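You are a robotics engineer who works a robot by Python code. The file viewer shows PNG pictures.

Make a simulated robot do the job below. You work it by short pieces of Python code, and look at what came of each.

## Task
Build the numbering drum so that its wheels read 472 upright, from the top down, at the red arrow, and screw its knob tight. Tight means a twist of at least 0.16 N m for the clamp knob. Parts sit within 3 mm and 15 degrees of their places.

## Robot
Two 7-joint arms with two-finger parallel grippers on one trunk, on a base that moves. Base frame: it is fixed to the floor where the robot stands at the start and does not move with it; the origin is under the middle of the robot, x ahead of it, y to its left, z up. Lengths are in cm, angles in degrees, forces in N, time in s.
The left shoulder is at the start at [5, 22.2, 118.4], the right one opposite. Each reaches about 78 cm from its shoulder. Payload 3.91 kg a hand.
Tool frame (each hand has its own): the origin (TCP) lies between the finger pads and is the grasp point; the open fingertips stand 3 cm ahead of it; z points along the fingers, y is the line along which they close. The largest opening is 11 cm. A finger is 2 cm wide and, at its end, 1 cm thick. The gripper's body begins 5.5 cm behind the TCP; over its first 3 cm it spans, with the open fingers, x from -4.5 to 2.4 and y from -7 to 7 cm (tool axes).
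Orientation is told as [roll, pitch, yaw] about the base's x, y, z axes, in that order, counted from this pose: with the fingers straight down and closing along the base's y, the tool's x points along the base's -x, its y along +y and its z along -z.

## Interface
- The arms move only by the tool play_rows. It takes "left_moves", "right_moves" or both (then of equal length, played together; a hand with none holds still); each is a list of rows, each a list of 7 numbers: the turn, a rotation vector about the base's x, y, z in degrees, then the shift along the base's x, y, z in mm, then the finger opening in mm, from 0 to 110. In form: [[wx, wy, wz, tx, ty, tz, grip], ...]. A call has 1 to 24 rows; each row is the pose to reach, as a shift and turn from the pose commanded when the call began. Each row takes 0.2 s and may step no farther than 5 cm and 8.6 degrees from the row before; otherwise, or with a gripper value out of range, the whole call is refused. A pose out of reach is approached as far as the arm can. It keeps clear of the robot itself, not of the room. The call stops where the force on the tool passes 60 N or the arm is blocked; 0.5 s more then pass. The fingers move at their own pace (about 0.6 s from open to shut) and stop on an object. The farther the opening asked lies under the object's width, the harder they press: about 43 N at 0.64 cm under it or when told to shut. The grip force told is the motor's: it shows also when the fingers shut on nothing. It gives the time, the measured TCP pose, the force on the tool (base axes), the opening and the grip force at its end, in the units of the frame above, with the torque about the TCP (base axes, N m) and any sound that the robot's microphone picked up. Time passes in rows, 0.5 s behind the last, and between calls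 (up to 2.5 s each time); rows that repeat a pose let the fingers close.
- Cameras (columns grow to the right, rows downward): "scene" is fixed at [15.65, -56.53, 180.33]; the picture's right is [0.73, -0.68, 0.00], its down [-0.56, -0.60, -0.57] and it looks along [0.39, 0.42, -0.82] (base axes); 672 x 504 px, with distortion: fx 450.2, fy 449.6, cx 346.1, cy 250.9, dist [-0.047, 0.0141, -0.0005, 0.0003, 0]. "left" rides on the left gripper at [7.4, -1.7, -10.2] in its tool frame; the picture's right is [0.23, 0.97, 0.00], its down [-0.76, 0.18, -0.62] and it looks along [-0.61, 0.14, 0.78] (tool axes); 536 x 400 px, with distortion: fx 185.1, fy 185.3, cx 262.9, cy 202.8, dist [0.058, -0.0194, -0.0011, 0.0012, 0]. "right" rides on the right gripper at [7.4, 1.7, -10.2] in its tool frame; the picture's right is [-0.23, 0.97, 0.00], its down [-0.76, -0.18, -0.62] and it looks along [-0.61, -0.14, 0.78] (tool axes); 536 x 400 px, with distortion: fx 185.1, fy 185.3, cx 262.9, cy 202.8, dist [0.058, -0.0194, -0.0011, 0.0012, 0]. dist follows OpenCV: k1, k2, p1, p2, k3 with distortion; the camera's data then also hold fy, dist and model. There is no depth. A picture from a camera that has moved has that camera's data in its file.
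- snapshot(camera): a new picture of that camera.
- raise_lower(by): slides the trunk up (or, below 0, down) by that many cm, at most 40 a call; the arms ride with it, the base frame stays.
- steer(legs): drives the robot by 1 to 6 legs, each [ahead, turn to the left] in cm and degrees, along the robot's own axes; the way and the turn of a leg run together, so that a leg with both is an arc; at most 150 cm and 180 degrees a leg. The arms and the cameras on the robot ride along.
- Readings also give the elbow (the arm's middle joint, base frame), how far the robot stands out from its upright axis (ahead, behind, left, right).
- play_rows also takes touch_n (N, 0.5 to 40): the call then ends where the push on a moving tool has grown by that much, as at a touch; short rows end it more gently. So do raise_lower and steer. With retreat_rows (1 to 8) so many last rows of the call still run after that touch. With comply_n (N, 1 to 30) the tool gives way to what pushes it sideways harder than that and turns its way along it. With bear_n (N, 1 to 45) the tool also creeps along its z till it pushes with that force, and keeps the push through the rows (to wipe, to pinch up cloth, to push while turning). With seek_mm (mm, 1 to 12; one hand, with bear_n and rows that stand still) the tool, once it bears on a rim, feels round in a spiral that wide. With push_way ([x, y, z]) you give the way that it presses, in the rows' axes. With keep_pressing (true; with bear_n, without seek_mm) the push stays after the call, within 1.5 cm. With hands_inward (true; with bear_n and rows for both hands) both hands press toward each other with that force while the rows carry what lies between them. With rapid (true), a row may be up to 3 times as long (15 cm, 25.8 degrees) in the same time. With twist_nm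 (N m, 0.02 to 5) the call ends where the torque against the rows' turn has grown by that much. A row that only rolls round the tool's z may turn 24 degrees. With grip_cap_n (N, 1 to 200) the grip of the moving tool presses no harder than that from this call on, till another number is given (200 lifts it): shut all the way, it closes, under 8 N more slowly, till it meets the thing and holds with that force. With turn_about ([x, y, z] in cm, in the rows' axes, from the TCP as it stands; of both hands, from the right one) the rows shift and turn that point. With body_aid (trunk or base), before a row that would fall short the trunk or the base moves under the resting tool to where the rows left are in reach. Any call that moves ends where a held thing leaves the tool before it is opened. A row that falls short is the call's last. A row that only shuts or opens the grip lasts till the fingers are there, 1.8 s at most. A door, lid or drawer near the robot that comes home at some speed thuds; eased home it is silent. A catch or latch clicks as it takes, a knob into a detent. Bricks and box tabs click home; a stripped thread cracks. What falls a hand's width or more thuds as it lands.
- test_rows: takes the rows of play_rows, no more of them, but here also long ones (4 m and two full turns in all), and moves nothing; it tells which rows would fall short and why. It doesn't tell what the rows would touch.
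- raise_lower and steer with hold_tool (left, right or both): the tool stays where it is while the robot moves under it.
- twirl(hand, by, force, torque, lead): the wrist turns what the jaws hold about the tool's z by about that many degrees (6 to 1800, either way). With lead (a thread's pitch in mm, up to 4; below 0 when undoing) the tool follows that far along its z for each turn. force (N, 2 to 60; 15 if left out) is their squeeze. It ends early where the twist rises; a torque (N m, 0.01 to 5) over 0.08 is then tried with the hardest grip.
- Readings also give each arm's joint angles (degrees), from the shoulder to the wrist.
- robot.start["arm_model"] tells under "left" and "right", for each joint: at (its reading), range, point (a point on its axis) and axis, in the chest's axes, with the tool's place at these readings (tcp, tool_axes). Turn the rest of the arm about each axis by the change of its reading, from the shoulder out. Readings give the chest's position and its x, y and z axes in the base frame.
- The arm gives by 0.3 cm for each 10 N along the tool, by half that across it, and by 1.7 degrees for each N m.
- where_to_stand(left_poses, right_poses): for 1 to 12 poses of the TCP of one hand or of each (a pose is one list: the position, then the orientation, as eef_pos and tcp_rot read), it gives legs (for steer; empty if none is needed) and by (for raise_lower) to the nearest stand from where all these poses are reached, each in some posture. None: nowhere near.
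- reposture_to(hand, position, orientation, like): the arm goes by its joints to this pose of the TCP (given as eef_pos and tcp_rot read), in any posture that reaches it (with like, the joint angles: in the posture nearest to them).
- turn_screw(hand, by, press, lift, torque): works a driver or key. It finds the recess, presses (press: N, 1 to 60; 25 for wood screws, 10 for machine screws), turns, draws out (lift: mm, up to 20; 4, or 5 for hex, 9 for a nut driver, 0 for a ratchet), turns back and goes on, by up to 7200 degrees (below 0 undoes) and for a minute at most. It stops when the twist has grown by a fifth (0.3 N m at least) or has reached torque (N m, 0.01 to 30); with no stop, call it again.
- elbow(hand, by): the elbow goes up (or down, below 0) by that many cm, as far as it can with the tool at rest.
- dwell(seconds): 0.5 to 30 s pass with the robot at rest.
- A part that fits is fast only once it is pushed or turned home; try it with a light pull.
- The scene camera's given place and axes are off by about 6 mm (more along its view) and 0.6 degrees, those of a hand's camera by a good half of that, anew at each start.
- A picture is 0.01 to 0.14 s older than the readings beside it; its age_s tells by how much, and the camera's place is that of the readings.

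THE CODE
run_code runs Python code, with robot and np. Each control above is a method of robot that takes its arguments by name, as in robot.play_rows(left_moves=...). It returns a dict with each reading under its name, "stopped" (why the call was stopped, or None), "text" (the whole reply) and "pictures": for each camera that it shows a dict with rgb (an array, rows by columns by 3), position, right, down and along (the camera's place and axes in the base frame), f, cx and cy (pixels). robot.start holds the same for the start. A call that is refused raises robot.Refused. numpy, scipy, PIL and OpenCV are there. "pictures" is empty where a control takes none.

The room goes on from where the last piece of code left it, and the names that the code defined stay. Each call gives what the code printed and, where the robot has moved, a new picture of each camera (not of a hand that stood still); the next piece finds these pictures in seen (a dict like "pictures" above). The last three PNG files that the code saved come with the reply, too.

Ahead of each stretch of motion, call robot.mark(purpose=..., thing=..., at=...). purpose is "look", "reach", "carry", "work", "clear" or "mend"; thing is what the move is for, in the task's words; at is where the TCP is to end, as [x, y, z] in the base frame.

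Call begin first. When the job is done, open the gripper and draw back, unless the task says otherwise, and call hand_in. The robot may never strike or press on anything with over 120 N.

Request:
begin()

```text
The code runs in /workdir/runs/start0.
clock: 0.0
left_eef_pos: [39.36, 9.49, 117.59]
left_tcp_rot: [0.0, -0.1, 0.0]
left_wrist_force: [-0.7, -0.4, 0.0]
left_moment: [-0.02, 0.02, -0.01]
left_finger_gap: 11.0
left_finger_force: 0.0
left_joint angles: [131.7, 28.9, -107.6, 99.9, -54.0, 88.8, -115.0]
left_elbow: [25.69, 35.13, 135.62]
right_eef_pos: [29.63, -16.9, 117.53]
right_tcp_rot: [0.0, 0.1, 0.0]
right_wrist_force: [0.3, -0.4, -1.5]
right_moment: [-0.01, 0.05, 0.03]
right_finger_gap: 11.01
right_finger_force: 0.1
right_joint angles: [100.5, 46.0, -60.5, 124.0, -60.9, 115.2, -93.4]
right_elbow: [26.13, -42.51, 123.6]
trunk travel left (down, up): [-42.6, 5.6]
robot x, y, heading: [0.1, 0.23, -0.4]
stands out: [43.8, 29.3, 41.5, 49.3]
chest position: [-0.07, -0.02, 118.32]
chest axes: [[1.0, 0.0, 0.0], [0.0, 1.0, 0.0], [0.0, 0.0, 1.0]]
at 0 s; pictures: scene, right, left
```

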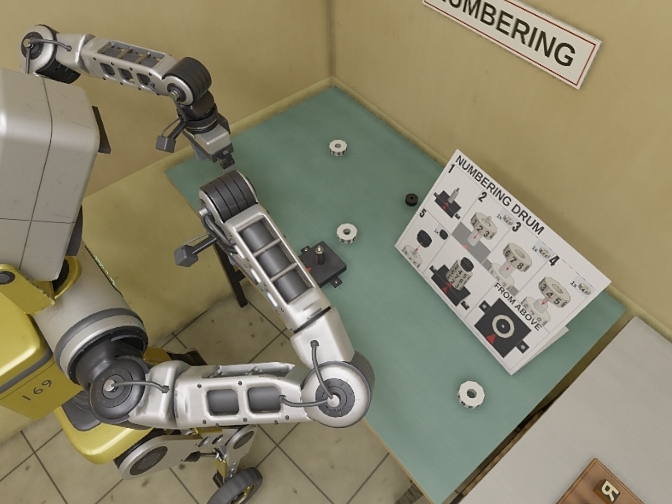

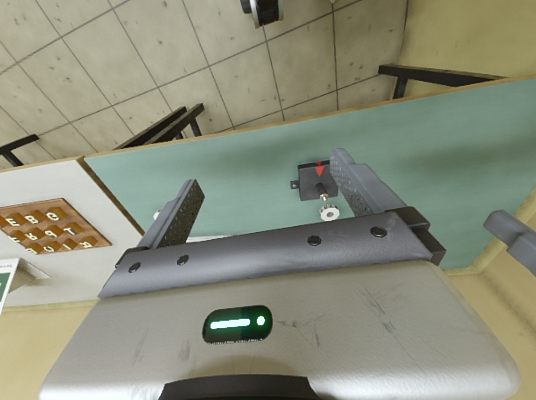

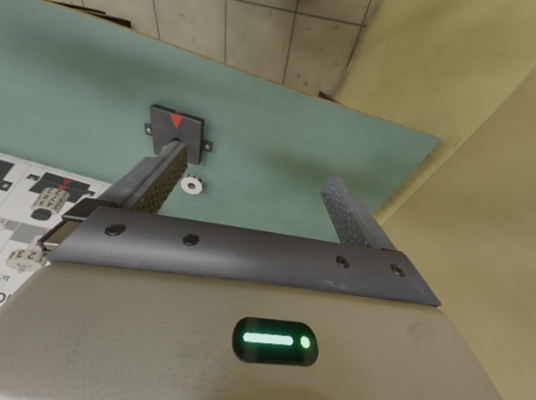

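```python
from PIL import Image
import cv2
S=robot.start
print(S.keys())
for k,p in S['pictures'].items():
    print(k,{a:(b if a!='rgb' else b.shape) for a,b in p.items()})
print(S['arm_model'])
def crop(p,box,sc,name):
    im=Image.fromarray(p['rgb']).crop(box); im=im.resize((int(im.width*sc),int(im.height*sc)),Image.LANCZOS); im.save(name)
p=S['pictures']['scene']
crop(p,(385,140,625,385),5,'a.png')
crop(p,(280,120,440,300),6,'b.png')
```

```text
dict_keys(['stopped', 'text', 'clock', 'left_eef_pos', 'left_tcp_rot', 'left_wrist_force', 'left_moment', 'left_finger_gap', 'left_finger_force', 'left_joint angles', 'left_elbow', 'right_eef_pos', 'right_tcp_rot', 'right_wrist_force', 'right_moment', 'right_finger_gap', 'right_finger_force', 'right_joint angles', 'right_elbow', 'trunk travel left (down, up)', 'robot x, y, heading', 'stands out', 'chest position', 'chest axes', 'pictures', 'arm_model'])
scene {'position': array([ 15.65, -56.53, 180.33]), 'right': array([ 0.7297, -0.6838,  0.    ]), 'down': array([-0.5618, -0.5996, -0.57  ]), 'along': array([ 0.3897,  0.4159, -0.8216]), 'f': 450.2, 'cx': 346.1, 'cy': 250.9, 'fy': 449.6, 'dist': array([-0.047 ,  0.0141, -0.0005,  0.0003,  0.    ]), 'model': 'radial', 'age_s': 0.016, 'rgb': (504, 672, 3)}
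right {'position': array([ 22.18, -15.29, 127.69]), 'right': array([0.2265, 0.974 , 0.001 ]), 'down': array([ 0.7622, -0.178 ,  0.6225]), 'along': array([ 0.6066, -0.1402, -0.7826]), 'f': 185.1, 'cx': 262.9, 'cy': 202.8, 'fy': 185.3, 'dist': array([ 0.058 , -0.0194, -0.0011,  0.0012,  0.    ]), 'model': 'radial', 'age_s': 0.042, 'rgb': (400, 536, 3)}
left {'position': array([ 31.87,   7.73, 127.62]), 'right': array([-2.289e-01,  9.735e-01, -7.000e-04]), 'down': array([0.7608, 0.1792, 0.6239]), 'along': array([ 0.6074,  0.1422, -0.7816]), 'f': 185.1, 'cx': 262.9, 'cy': 202.8, 'fy': 185.3, 'dist': array([ 0.058 , -0.0194, -0.0011,  0.0012,  0.    ]), 'model': 'radial', 'age_s': 0.019, 'rgb': (400, 536, 3)}
{'left': {'at': [131.73, 28.95, -107.58, 99.94, -54.03, 88.79, -115.02], 'range': [[-66.0, 170.0], [-23.0, 147.0], [-147.0, 147.0], [2.0, 144.0], [-164.0, 164.0], [-115.0, 115.0], [-172.0, 172.0]], 'point': [[5.0, 15.78, 0.0], [5.0, 22.22, 0.0], [10.83, 26.55, 5.2], [25.53, 34.96, 17.5], [30.91, 27.28, 18.49], [39.23, 9.56, 18.09], [39.23, 9.55, 12.59]], 'axis': [[0.0, -1.0, 0.0], [-0.6656, 0.0, 0.7463], [-0.653, -0.484, -0.5825], [0.5254, 0.2644, -0.8087], [-0.4245, 0.9052, 0.0201], [0.9054, 0.4246, 0.0008], [-0.0011, 0.0007, 1.0]], 'slides': [False, False, False, False, False, False, False], 'tcp': [39.25, 9.54, -0.91], 'tool_axes': [[-1.0, -0.0019, -0.0011], [-0.0019, 1.0, -0.0007], [0.0011, -0.0007, -1.0]]}, 'right': {'at': [100.5, 45.98, -60.48, 124.0, -60.94, 115.16, -93.41], 'range': [[-66.0, 170.0], [-23.0, 147.0], [-147.0, 147.0], [2.0, 144.0], [-164.0, 164.0], [-115.0, 115.0], [-172.0, 172.0]], 'point': [[5.0, -15.78, 0.0], [5.0, -22.22, 0.0], [11.1, -28.64, 1.13], [26.39, -42.41, 4.96], [28.6, -34.6, 9.76], [29.65, -16.91, 18.09], [29.65, -16.91, 12.59]], 'axis':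 [[0.0, -1.0, 0.0], [0.1822, 0.0, -0.9833], [0.6833, -0.7191, 0.1266], [-0.5069, -0.3424, 0.7911], [0.0536, 0.9035, 0.4253], [-0.9982, 0.0592, 0.0], [0.0, 0.0001, -1.0]], 'slides': [False, False, False, False, False, False, False], 'tcp': [29.65, -16.91, -0.91], 'tool_axes': [[-1.0, -0.0003, 0.0], [-0.0003, 1.0, 0.0001], [0.0, 0.0001, -1.0]]}}
at 0 s; pictures: a.png, b.png
```

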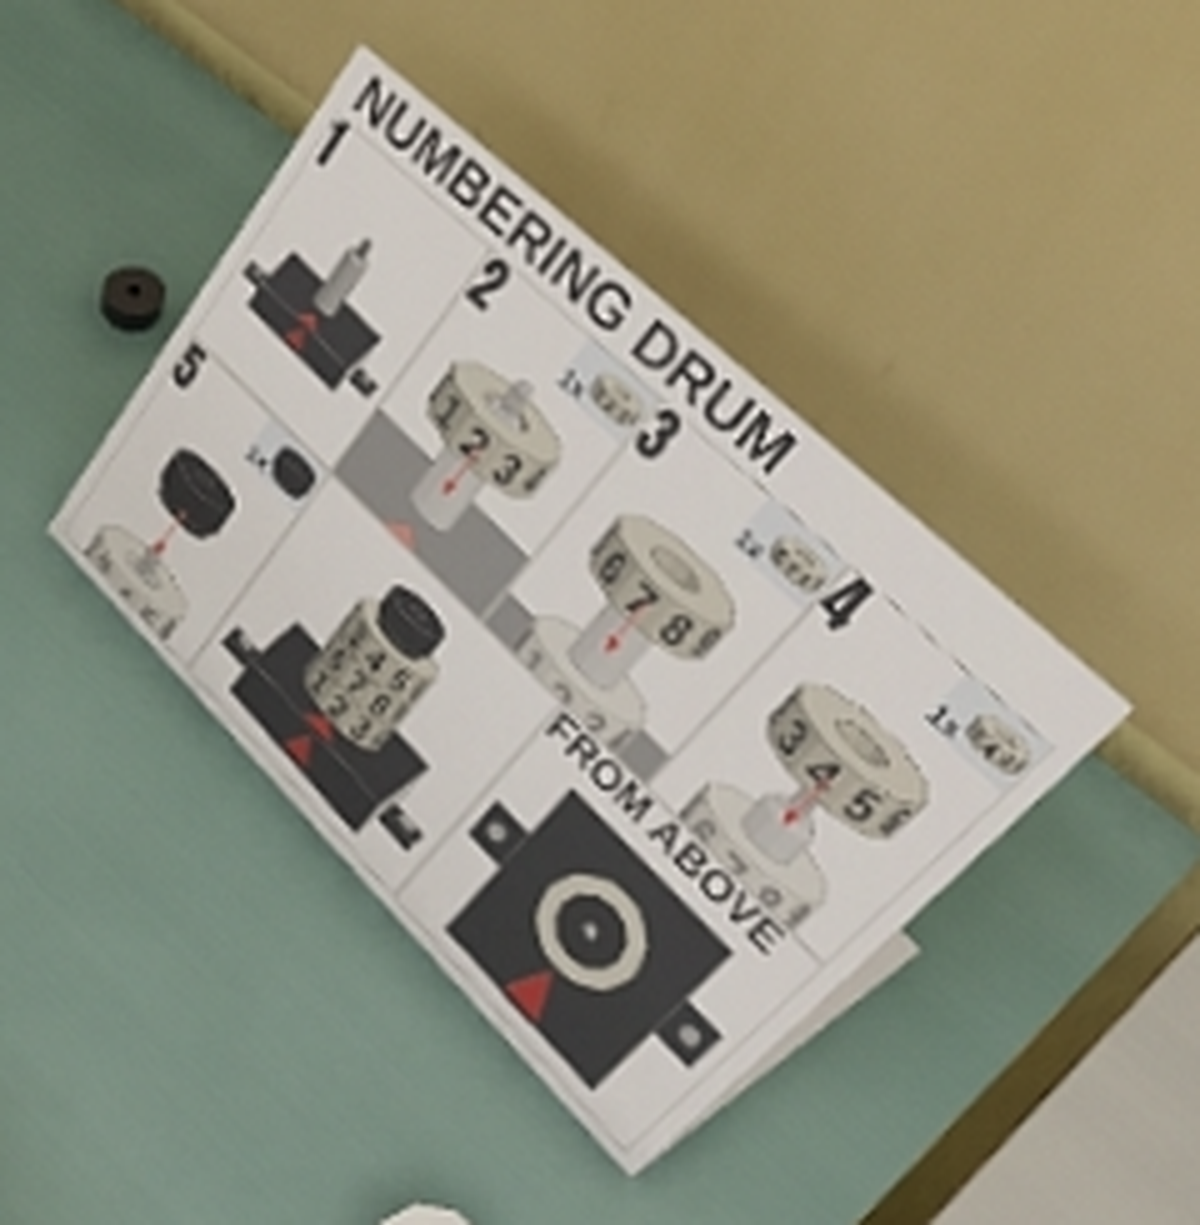

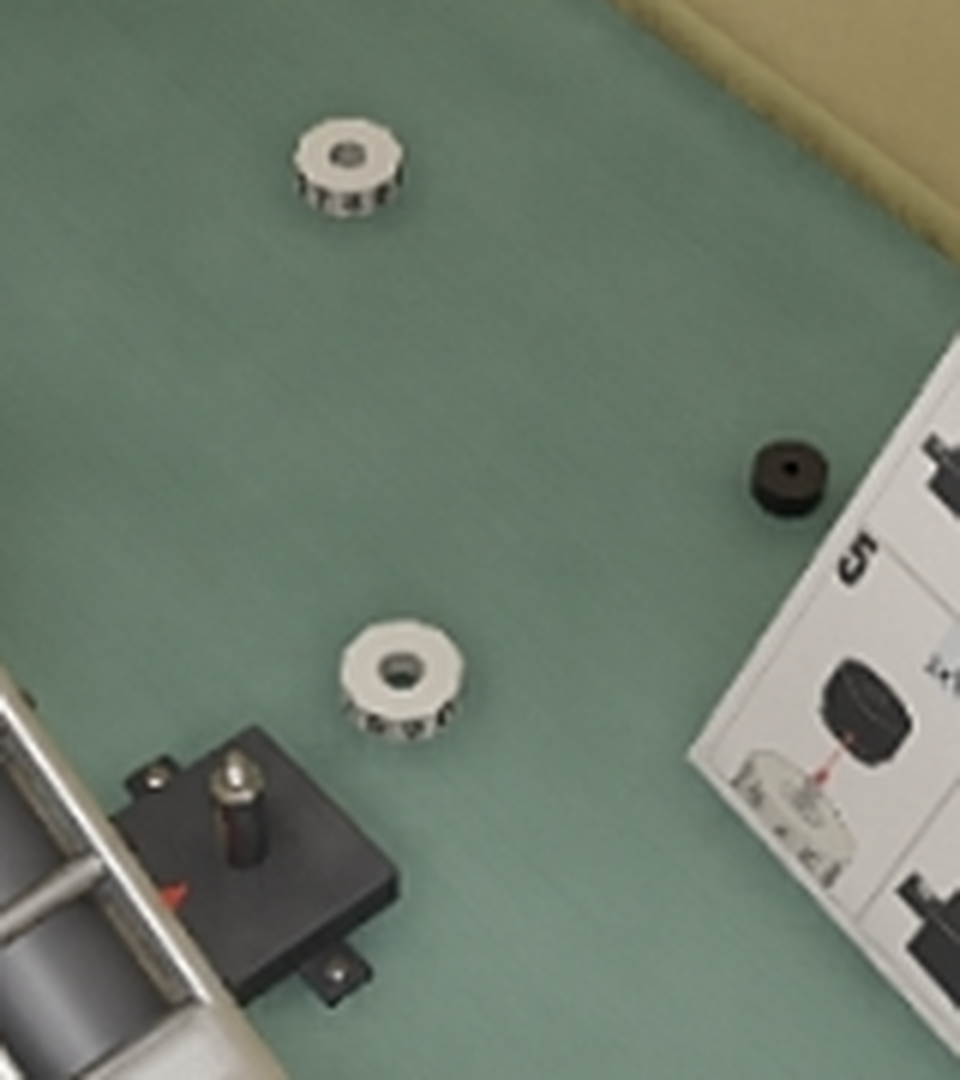

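```python
from scipy.spatial.transform import Rotation as Rot
def K(p): return np.array([[p['f'],0,p['cx']],[0,p['fy'],p['cy']],[0,0,1.]])
def Rm(p): return np.array([p['right'],p['down'],p['along']],float)
def ray(p,uv):
    n=cv2.undistortPointsIter(np.array([[uv]],float),K(p),np.array(p['dist'],float),None,None,(3,100,1e-9))[0,0]
    d=Rm(p).T@np.array([n[0],n[1],1]); return np.array(p['position'],float),d/np.linalg.norm(d)
def proj(p,X):
    X=np.atleast_2d(np.array(X,float)); c=(X-p['position'])@Rm(p).T
    return cv2.projectPoints(c,np.zeros(3),np.zeros(3),K(p),np.array(p['dist'],float))[0][:,0]
def onz(p,uv,z):
    o,d=ray(p,uv); return o+d*(z-o[2])/d[2]
def tri(obs):
    A=np.zeros((3,3));b=np.zeros(3);rs=[]
    for p,uv in obs:
        o,d=ray(p,uv);M=np.eye(3)-np.outer(d,d);A+=M;b+=M@o;rs.append((o,M))
    X=np.linalg.solve(A,b); return X,[round(float(np.linalg.norm(M@(X-o))),2) for o,M in rs]
def snap(cam,n=6):
    ims=[]
    for i in range(n):
        r=robot.snapshot(camera=cam); p=r['pictures'][cam]; ims.append(p['rgb'].astype(float))
    p=dict(p); p['rgb']=np.clip(np.mean(ims,0)+.5,0,255).astype(np.uint8); return p
r=robot.snapshot(camera='scene'); print(r['text'])
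P0={c:snap(c) for c in ['scene','left','right']}
crop(P0['left'],(130,90,230,210),9,'a.png')
crop(P0['right'],(275,140,375,240),10,'b.png')
crop(P0['scene'],(295,215,365,295),13,'c.png')
```

```text
taken
at 0 s; pictures: a.png, b.png, c.png
```

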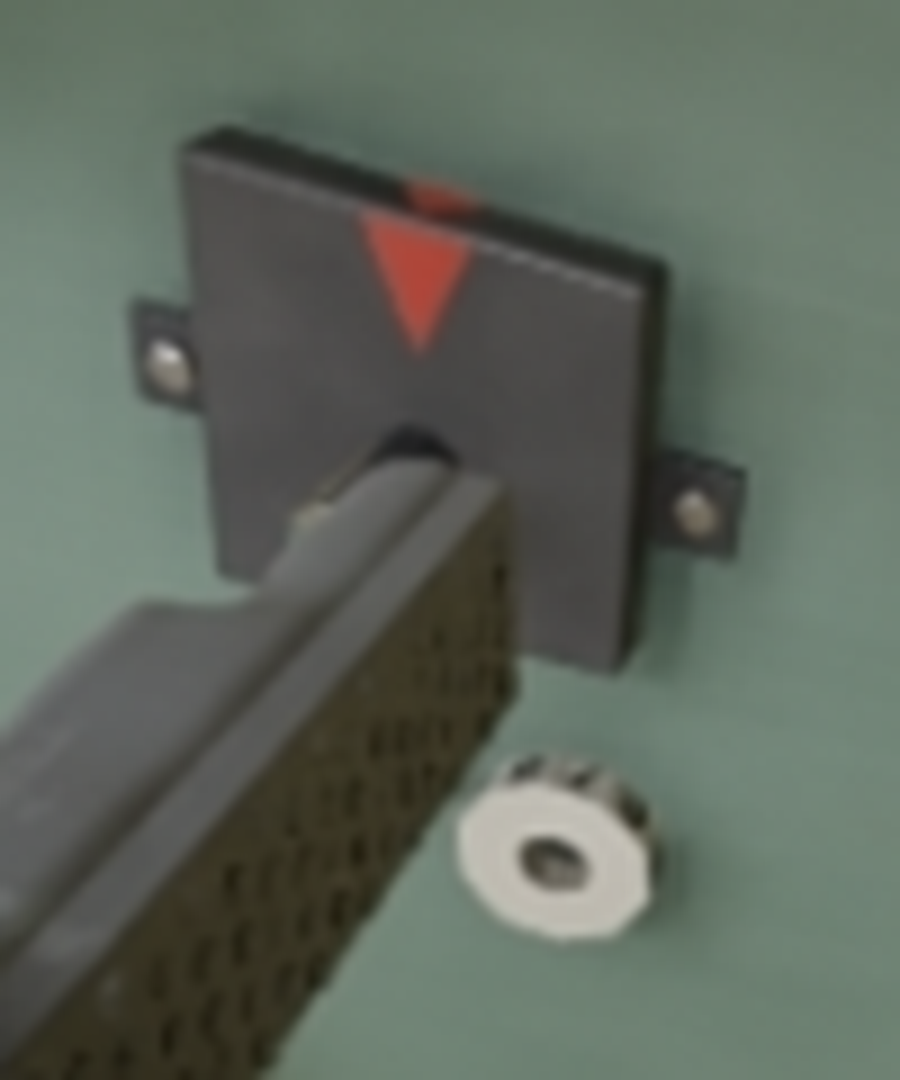

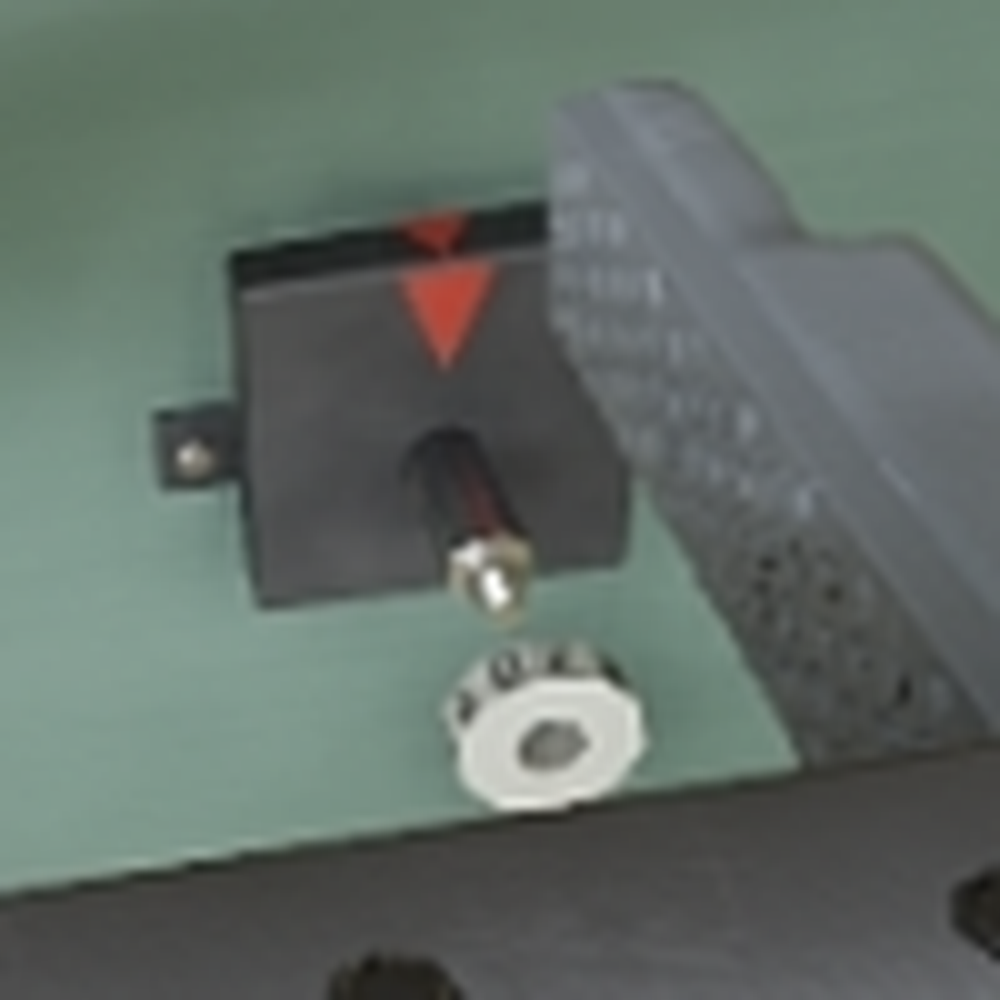

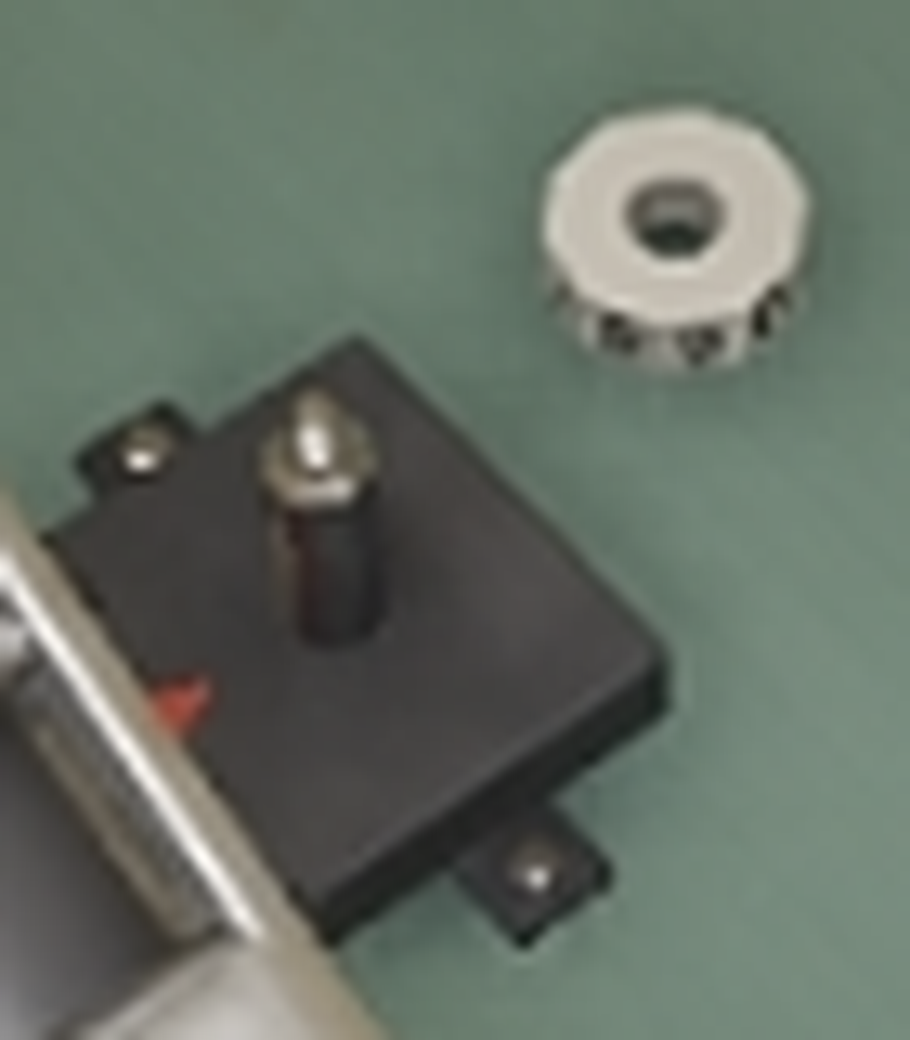

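```python
def cu(box,sc,xy): return (box[0]+xy[0]/sc-.5,box[1]+xy[1]/sc-.5)
L=lambda x,y:(P0['left'],cu((130,90),9,(x,y)))
Rr=lambda x,y:(P0['right'],cu((275,140),10,(x,y)))
Sc=lambda x,y:(P0['scene'],cu((295,215),13,(x,y)))
np.set_printoptions(precision=2,suppress=True)
pts={'wheelM':[L(553,862),Rr(552,745),Sc(675,217)],
'arrowtip':[L(420,360),Rr(445,372),Sc(212,680)],
'screwR':[L(170,367),Rr(191,458),Sc(536,868)],
'screwL':[L(696,512),Sc(146,450)],
'c_nearR':[L(183,150),Rr(238,295)],
'c_farR':[L(220,575),Rr(258,610),Sc(665,648)],
'c_farL':[L(620,675),Rr(620,565),Sc(358,333)],
'arrowR':[L(358,213),Rr(400,278)],
'arrowL':[L(474,248),Rr(496,264)],
'posttop':[Rr(491,570),Sc(320,460)],
'studtop':[Rr(503,608),Sc(312,403)],
}
for k,v in pts.items():
    print(k,*tri(v), tri(v[:2])[0])
crop(P0['scene'],(320,130,356,166),25,'a.png')
crop(P0['scene'],(450,373,494,417),22,'b.png')
crop(P0['scene'],(395,184,427,216),25,'c.png')
```

```text
wheelM [63.81 -4.45 85.79] [0.78, 0.41, 0.95] [62.26 -4.45 86.88]
arrowtip [49.18 -7.08 87.02] [0.72, 0.38, 1.05] [48.34 -7.05 87.5 ]
screwR [ 51.52 -13.54  85.29] [0.71, 0.43, 1.06] [ 50.59 -13.4   85.85]
screwL [52.47 -1.19 85.28] [0.98, 0.98] [52.47 -1.19 85.28]
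c_nearR [ 45.16 -11.76  87.24] [0.11, 0.11] [ 45.16 -11.76  87.24]
c_farR [ 56.06 -12.38  86.69] [0.7, 0.43, 1.05] [ 55.08 -12.3   87.2 ]
c_farL [56.88 -2.58 86.32] [0.82, 0.32, 1.05] [55.72 -2.66 87.06]
arrowR [45.34 -8.04 87.76] [0.09, 0.09] [45.34 -8.04 87.76]
arrowL [45.59 -5.76 87.5 ] [0.14, 0.14] [45.59 -5.76 87.5 ]
posttop [53.71 -6.26 89.56] [0.46, 0.46] [53.71 -6.26 89.56]
studtop [53.6  -6.33 91.39] [0.58, 0.58] [53.6  -6.33 91.39]
at 0 s; pictures: a.png, b.png, c.png
```

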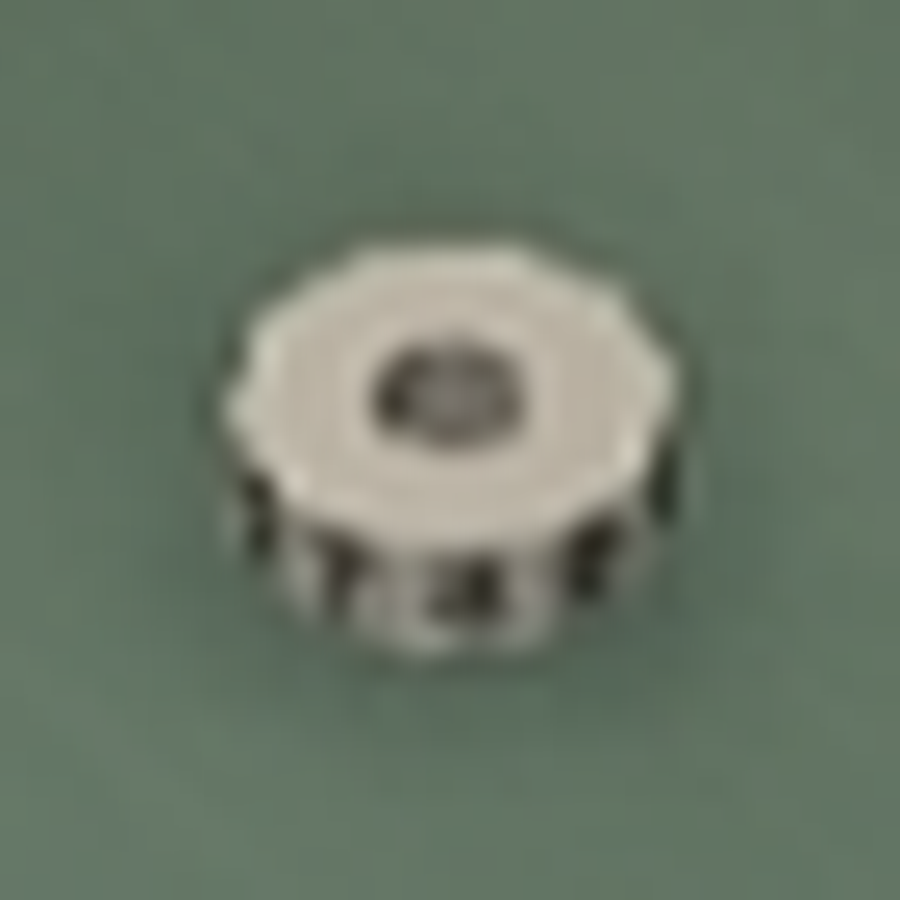

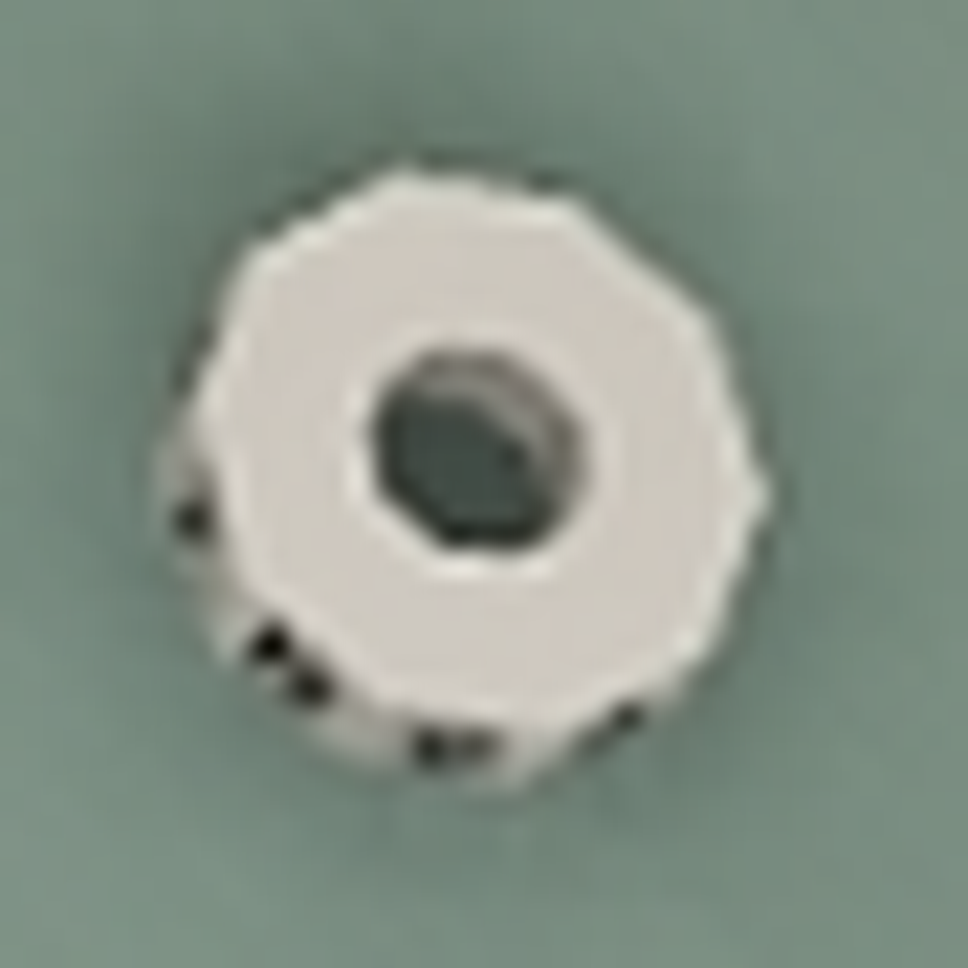

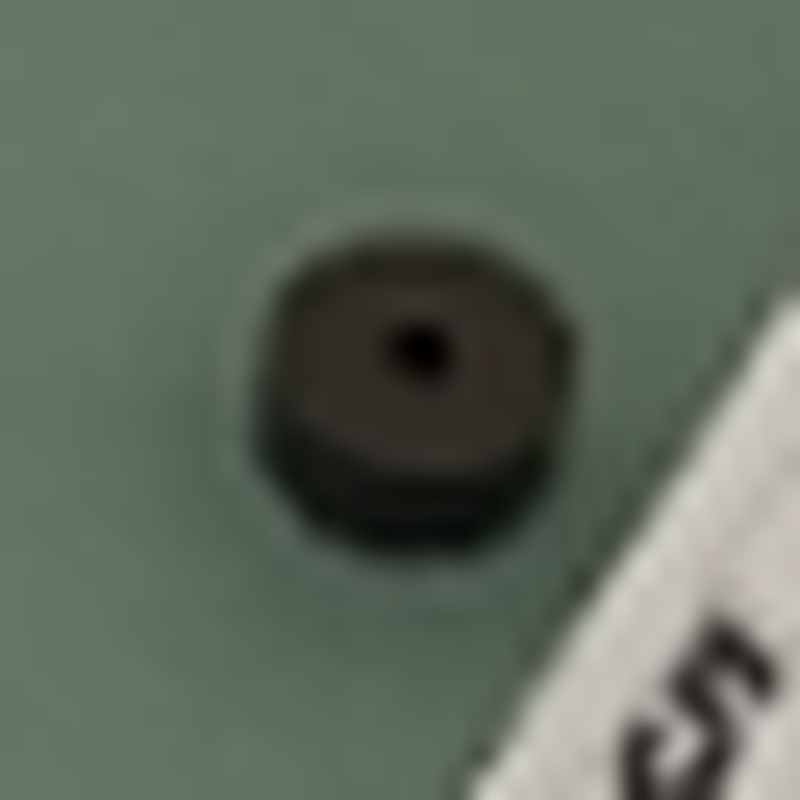

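```python
ps=P0['scene']
for k,z in [('wheelM',86.88),('arrowtip',87.3),('c_farR',87.2),('c_farL',87.1)]:
    print(k,onz(ps,pts[k][-1][1],z), tri(pts[k][:2])[0])
off=np.array([62.26,-4.45,86.88])-onz(ps,pts['wheelM'][-1][1],86.88); print(off)
wl=onz(ps,cu((320,130),25,(450,395)),86.8)+off
wr=onz(ps,cu((450,373),22,(480,450)),86.8)+off
kn=onz(ps,cu((395,184),25,(420,352)),87)+off
print(wl,wr,kn)
vs=[(400,160),(575,200),(712,320),(775,490),(712,655),(550,735),(380,700),(245,585),(195,410),(250,245)]
V=np.array([onz(ps,cu((450,373),22,v),86.8) for v in vs]); c=V.mean(0)
print(np.linalg.norm(V-c,axis=1),np.degrees(np.arctan2(*(V-c)[:,[1,0]].T)))
for uv in [(395,246),(512,375),(568,329)]: print('sheet',onz(ps,uv,85.2)+off)
for uv in [(457,149),(611,282)]:
    for z in (100,105,110): print('sheet top',onz(ps,uv,z)+off)
for uv in [(165,172),(333,85),(628,310),(440,503)]: print('table',onz(ps,uv,85.2)+off)
# rectified sheet
src=np.float32([cu((385,140),5,q) for q in [(360,43),(1133,710),(635,1178),(48,530)]])
H=cv2.getPerspectiveTransform(src,np.float32([[0,0],[1400,0],[1400,1000],[0,1000]]))
Image.fromarray(cv2.warpPerspective(ps['rgb'],H,(1400,1000),flags=cv2.INTER_LANCZOS4)).save('a.png')
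crop(P0['right'],(0,0,536,400),2.5,'b.png');crop(P0['left'],(0,0,536,400),2.5,'c.png')
```

```text
wheelM [64.32 -4.72 86.88] [62.26 -4.45 86.88]
arrowtip [50.2  -6.99 87.3 ] [48.34 -7.05 87.5 ]
c_farR [ 56.98 -12.26  87.2 ] [ 55.08 -12.3   87.2 ]
c_farL [57.67 -2.66 87.1 ] [55.72 -2.66 87.06]
[-2.06  0.27  0.  ]
[82.71 21.31 86.8 ] [ 52.31 -53.18  86.8 ] [83.2  -8.24 87.  ]
[2.82 2.72 2.71 2.79 2.74 2.72 2.7  2.74 2.69 2.75] [  53.84   18.52  -16.56  -51.91  -89.3  -127.79 -161.77  164.89  128.69
   90.92]
sheet [ 69.03 -15.65  85.2 ]
sheet [ 62.54 -56.81  85.2 ]
sheet [ 81.16 -59.43  85.2 ]
sheet top [ 94.66 -11.77 100.  ]
sheet top [ 89.62 -14.54 105.  ]
sheet top [ 84.57 -17.31 110.  ]
sheet top [ 86.86 -59.5  100.  ]
sheet top [ 82.3  -59.29 105.  ]
sheet top [ 77.74 -59.09 110.  ]
table [39.06 49.26 85.2 ]
table [103.54  46.41  85.2 ]
table [ 96.15 -66.86  85.2 ]
table [ 32.19 -62.13  85.2 ]
at 0 s; pictures: a.png, b.png, c.png
```

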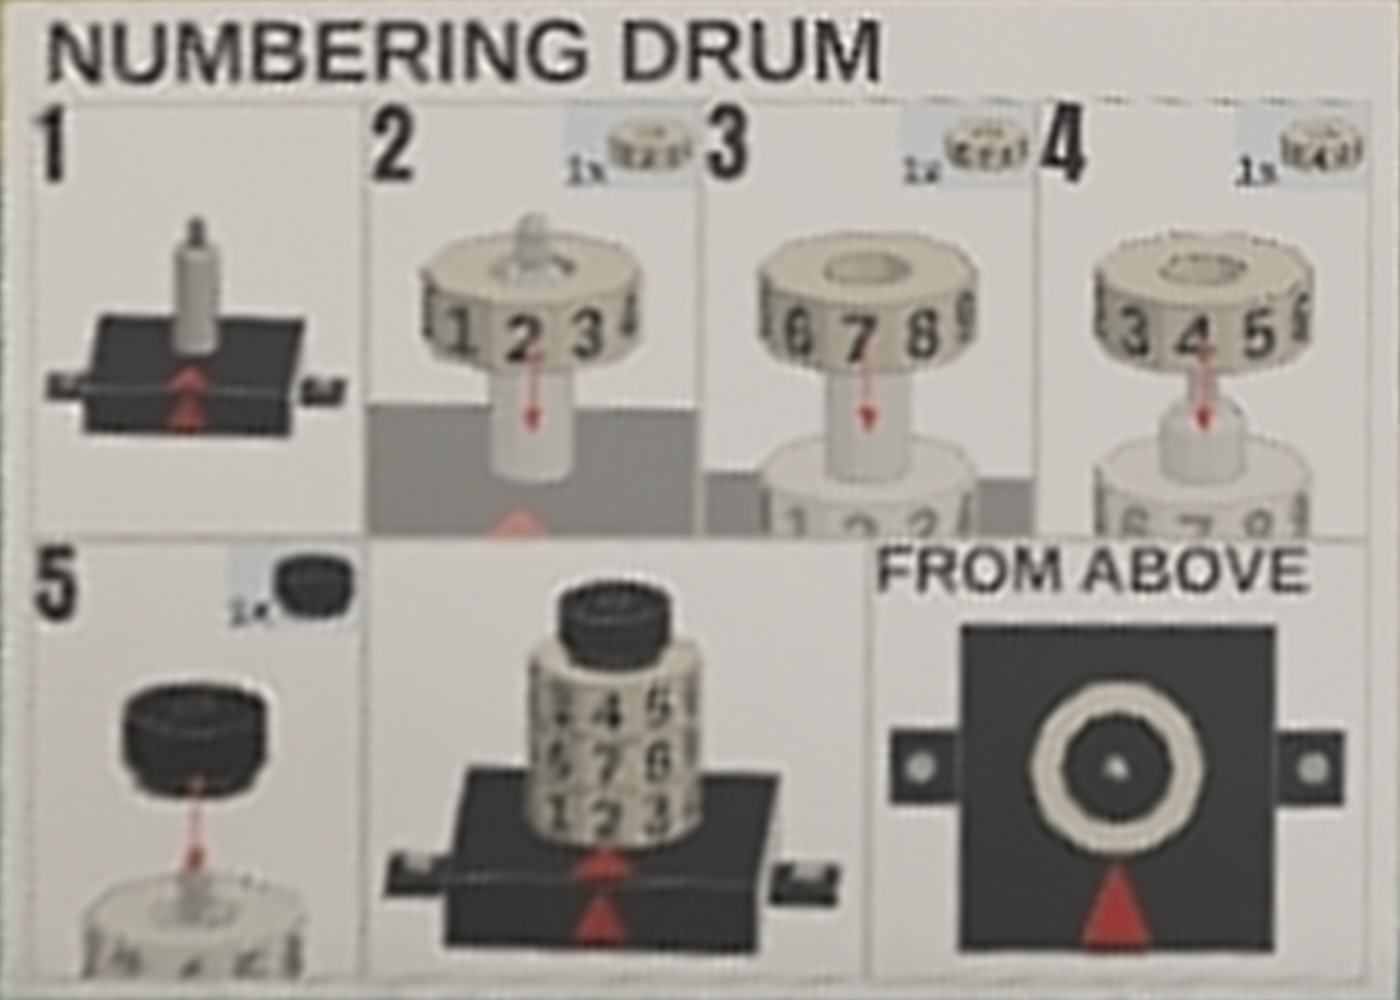

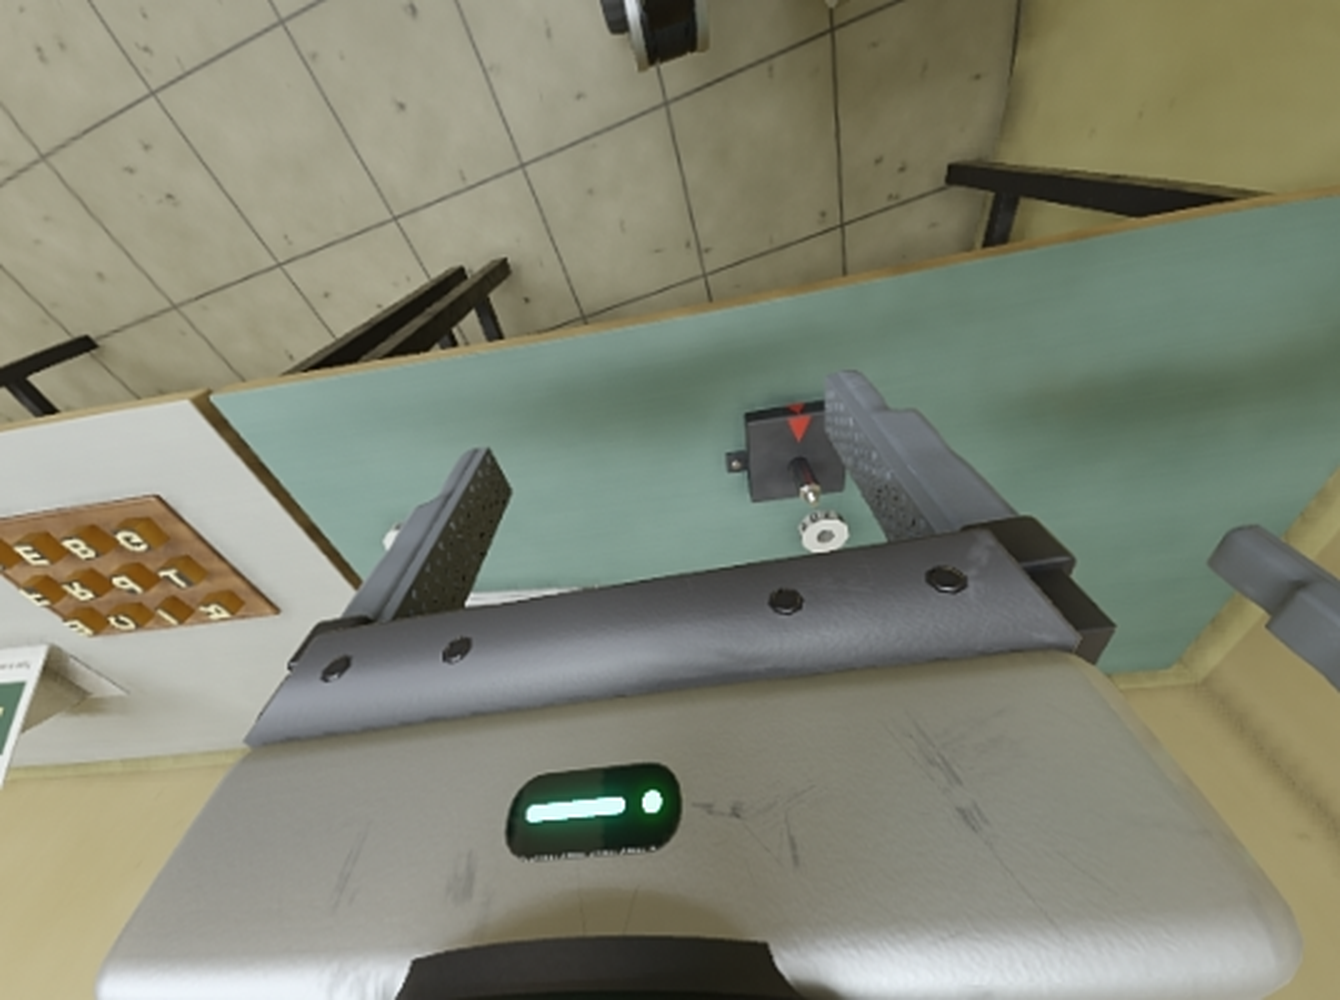

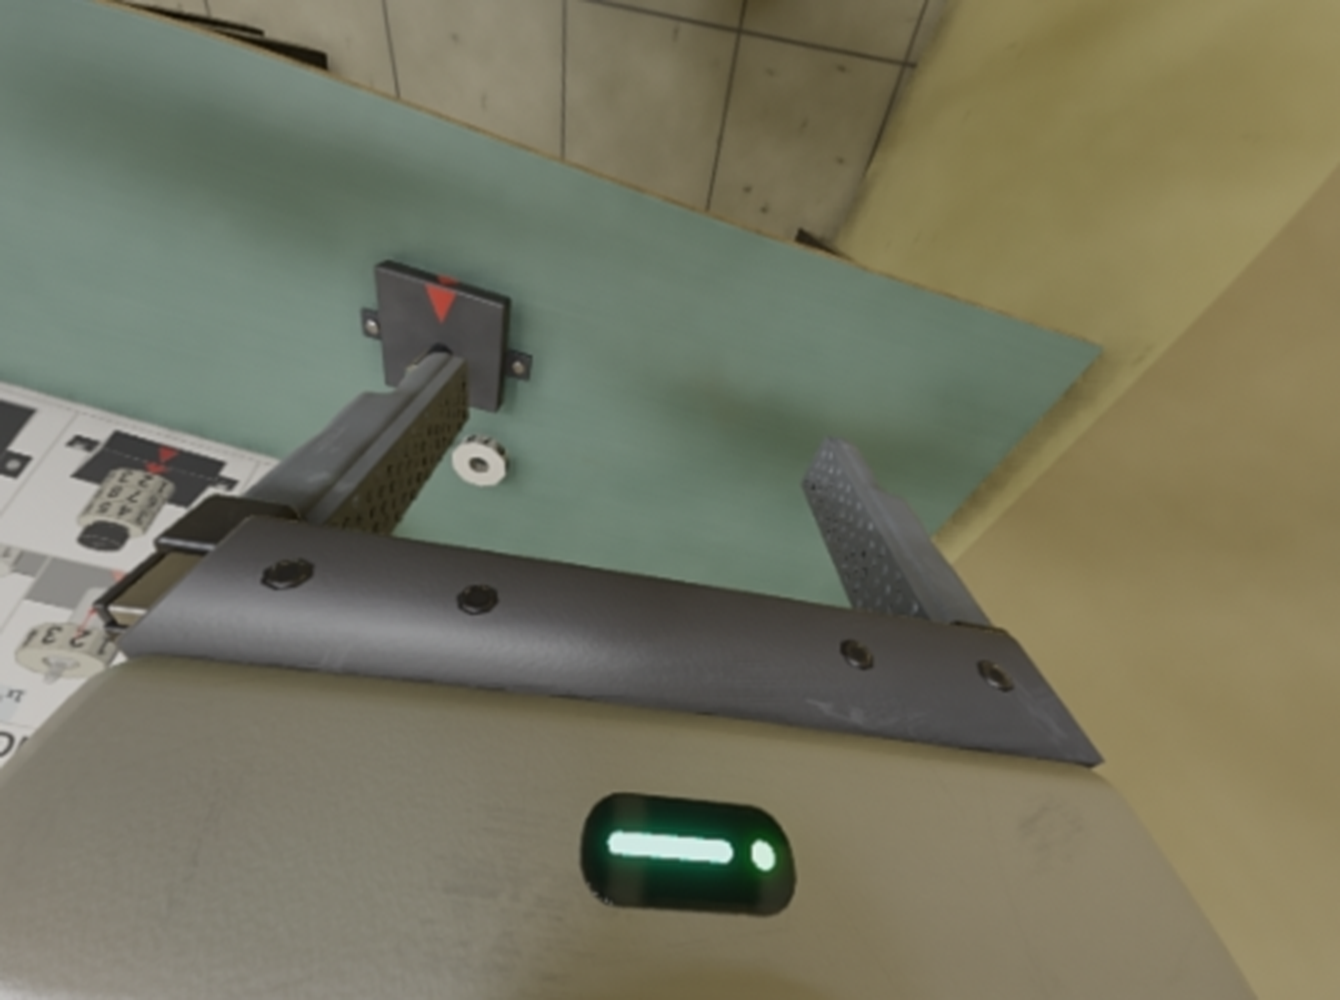

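```python
def wts(**k):
    r=robot.where_to_stand(**k); print(r['text'])
wts(left_poses=[[82.7,21.3,88.5,0,0,0]])
wts(right_poses=[[83.2,-8.2,88.5,0,0,0]])
wts(left_poses=[[83.2,-8.2,88.5,0,0,0]])
wts(right_poses=[[52.3,-53.2,88.5,0,0,0],[62.3,-4.5,88.5,0,0,0],[51,-7,90,0,0,0],[51,-7,102,0,0,0]])
wts(left_poses=[[82.7,21.3,88.5,0,0,0],[51,-7,90,0,0,0],[51,-7,102,0,0,0]],right_poses=[[83.2,-8.2,88.5,0,0,0],[52.3,-53.2,88.5,0,0,0],[62.3,-4.5,88.5,0,0,0],[51,-7,90,0,0,0],[51,-7,102,0,0,0]])
print(onz(ps,(250,480),10), onz(P0['right'],(265,25),10))
crop(ps,(0,60,340,504),3,'a.png')
```

```text
legs: [[0.0, 26.6], [16.77, 0.0], [0.0, -86.6]]
by: -10.0
legs: [[15.0, 0.0], [0.0, 60.0]]
by: -10.0
legs: [[0.0, -26.6], [16.77, 0.0], [0.0, -33.4]]
by: -10.0
legs: [[15.0, 0.0]]
by: 0.0
legs: None
by: None
[  6.68 -17.77  10.  ] [ 13.91 -12.35  10.  ]
at 0 s; pictures: scene, a.png
```

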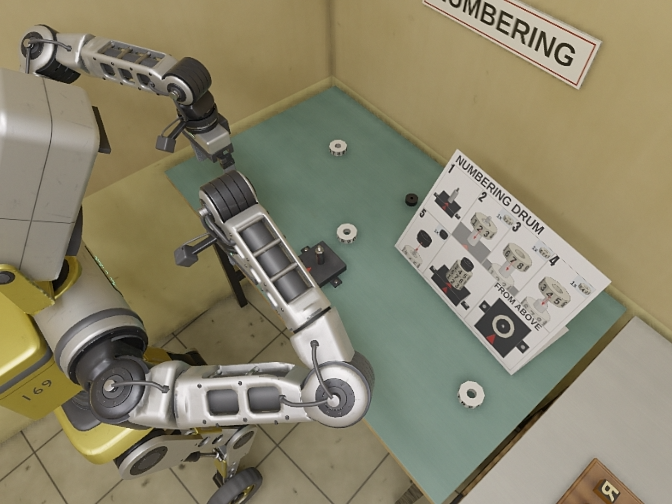

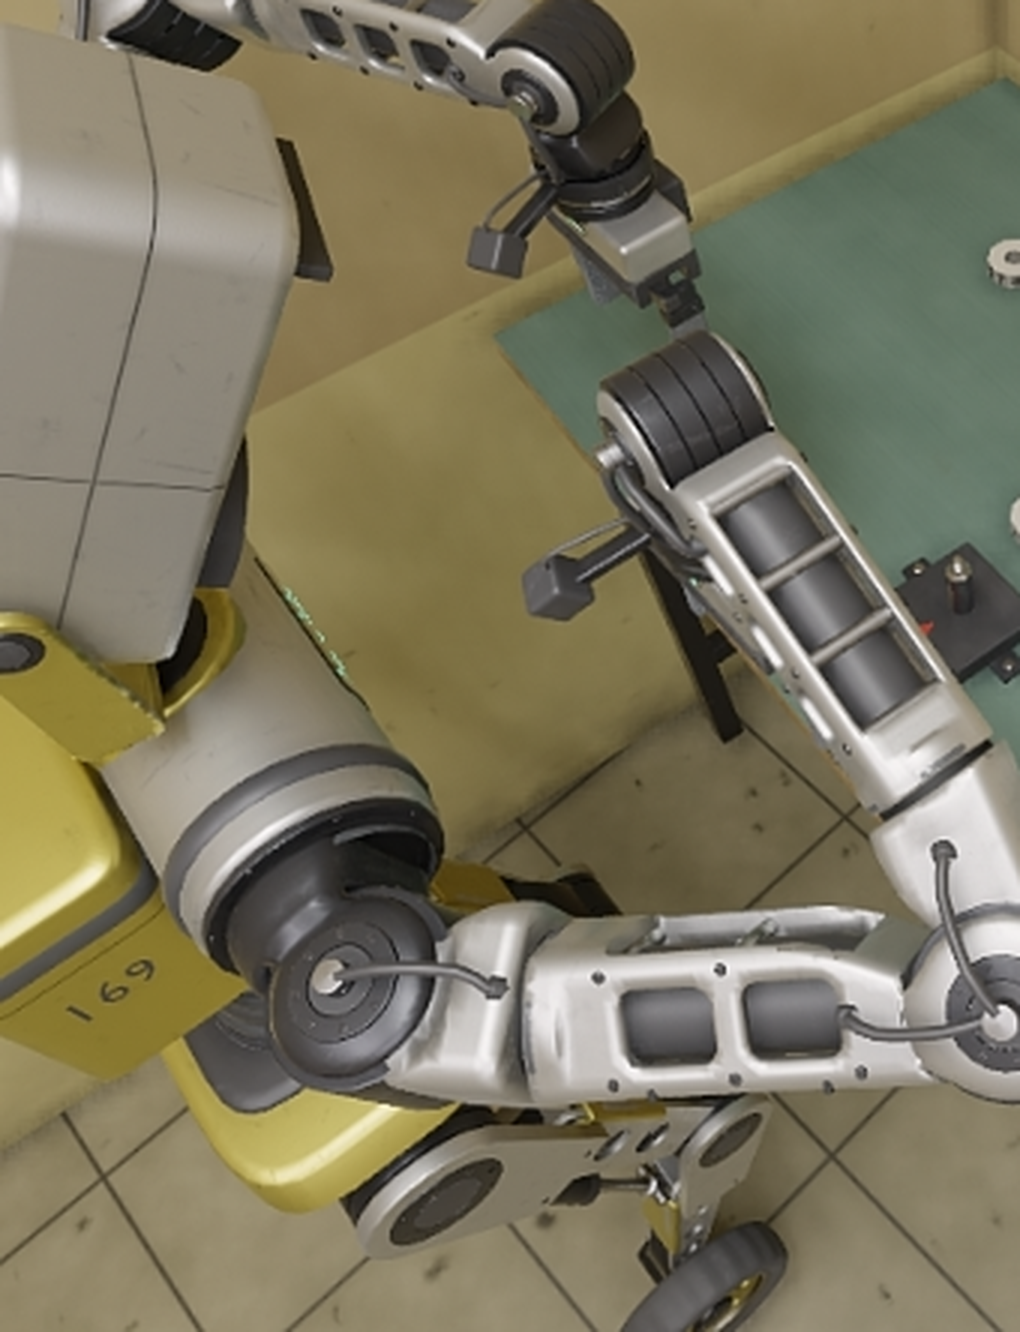

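```python
def Rz(a): return Rot.from_euler('z',a,degrees=True).as_matrix()
def loc(st,X,yaw):
    x,y,h,dz=st
    q=Rz(-h)@(np.array(X,float)-[x,y,dz]); return [*map(float,q),0,0,float(yaw-h)]
def trow(hand,poses):
    p0=np.array(S[hand+'_eef_pos'])
    rows=[[0,0,q[5],*((np.array(q[:3])-p0)*10),80] for q in poses]
    r=robot.test_rows(**{hand+'_moves':rows}); return r['text']
WM=[62.3,-4.5];WL=[82.7,21.3];WR=[52.3,-53.2];KN=[83.2,-8.2];PO=[50.6,-7.2]
for st in [(14.7,-5.4,-40,-6),(15.5,-4.9,-35,-6)]:
    print(st)
    h=st[2]
    for nm,hand,W in [('WM','left',WM),('WL','left',WL),('KN','left',KN),('WR','right',WR)]:
        poses=[loc(st,W+[97],h),loc(st,W+[88.3],h),loc(st,W+[97],h),loc(st,PO+[101],h),loc(st,PO+[90],h)]
        print(nm,trow(hand,poses))
wts(left_poses=[[82.7,21.3,88.5,0,0,-30],[83.2,-8.2,88.5,0,0,-30]],right_poses=[[52.3,-53.2,88.5,0,0,0]])
wts(left_poses=[[88,21.3,88.5,0,0,-30]])
wts(left_poses=[[78,21.3,88.5,0,0,0]],right_poses=[[78,-21.3,88.5,0,0,0]])
wts(left_poses=[[82,21.3,88.5,0,0,0]],right_poses=[[82,-21.3,88.5,0,0,0]])
```

```text
(14.7, -5.4, -40, -6)
WM every row is in reach
WL left hand would fall short: row 1, 2, 3, 4 (row 1: joint 7 at its end (1 is at the shoulder); short by 14.4 cm and 0.0 degrees; another posture of the arm reaches the last pose; with body_aid the robot looks for a place from which the rows are in reach)
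KN every row is in reach
WR right hand would fall short: row 4, 5 (row 4: the arm would meet the other arm; short by 25.0 cm and 0.0 degrees; no clear posture reaches the last pose from here; it does with the tool turned by [11.0, 11.0, 0.0] degrees about the base axes; with body_aid the robot looks for a place from which the rows are in reach)
(15.5, -4.9, -35, -6)
WM every row is in reach
WL left hand would fall short: row 1, 2, 3, 4 (row 1: joint 7 at its end (1 is at the shoulder); short by 10.8 cm and 0.0 degrees; another posture of the arm reaches the last pose; with body_aid the robot looks for a place from which the rows are in reach)
KN every row is in reach
WR right hand would fall short: row 4, 5 (row 4: the arm would meet the other arm; short by 22.3 cm and 0.0 degrees; another posture of the arm reaches the last pose; with body_aid the robot looks for a place from which the rows are in reach)
legs: [[0.0, -26.6], [16.77, 0.0], [0.0, -3.4]]
by: -10.0
legs: [[0.0, 45.0], [21.21, 0.0], [0.0, -105.0]]
by: -10.0
legs: [[22.5, 0.0]]
by: -10.0
legs: [[22.5, 0.0]]
by: -10.0
at 0 s; pictures: scene
```

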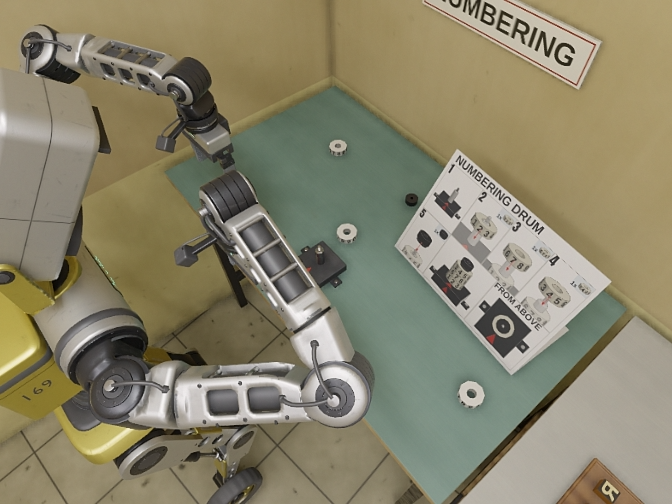

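```python
wts(left_poses=[[88,21.3,88.5,0,0,0]],right_poses=[[88,-21.3,88.5,0,0,0]])
wts(left_poses=[[95,0,88.5,0,0,0]])
wts(left_poses=[[90,0,88.5,0,0,0]],right_poses=[[65,-30,88.5,0,0,0]])
wts(left_poses=[[92,10,88.5,0,0,0]],right_poses=[[68,-30,88.5,0,0,0]])
for st in [(16,-5.0,-35,-6),(17.2,-4.6,-30,-6),(17.2,-4.6,-30,0)]:
    print(st)
    h=st[2]
    for nm,hand,W,y in [('WM','left',WM,0),('WL','left',WL,20),('KN','left',KN,0),('WR','right',WR,-40)]:
        poses=[loc(st,W+[97],y),loc(st,W+[88.3],y),loc(st,W+[97],y)]+([loc(st,PO+[101],y),loc(st,PO+[90],y)] if hand=='left' else [])
        print(nm,trow(hand,poses))
```

```text
legs: None
by: None
legs: None
by: None
legs: None
by: None
legs: None
by: None
(16, -5.0, -35, -6)
WM every row is in reach
WL every row is in reach
KN every row is in reach
WR every row is in reach
(17.2, -4.6, -30, -6)
WM every row is in reach
WL every row is in reach
KN every row is in reach
WR every row is in reach
(17.2, -4.6, -30, 0)
WM every row is in reach
WL every row is in reach
KN every row is in reach
WR every row is in reach
at 0 s; pictures: scene
```

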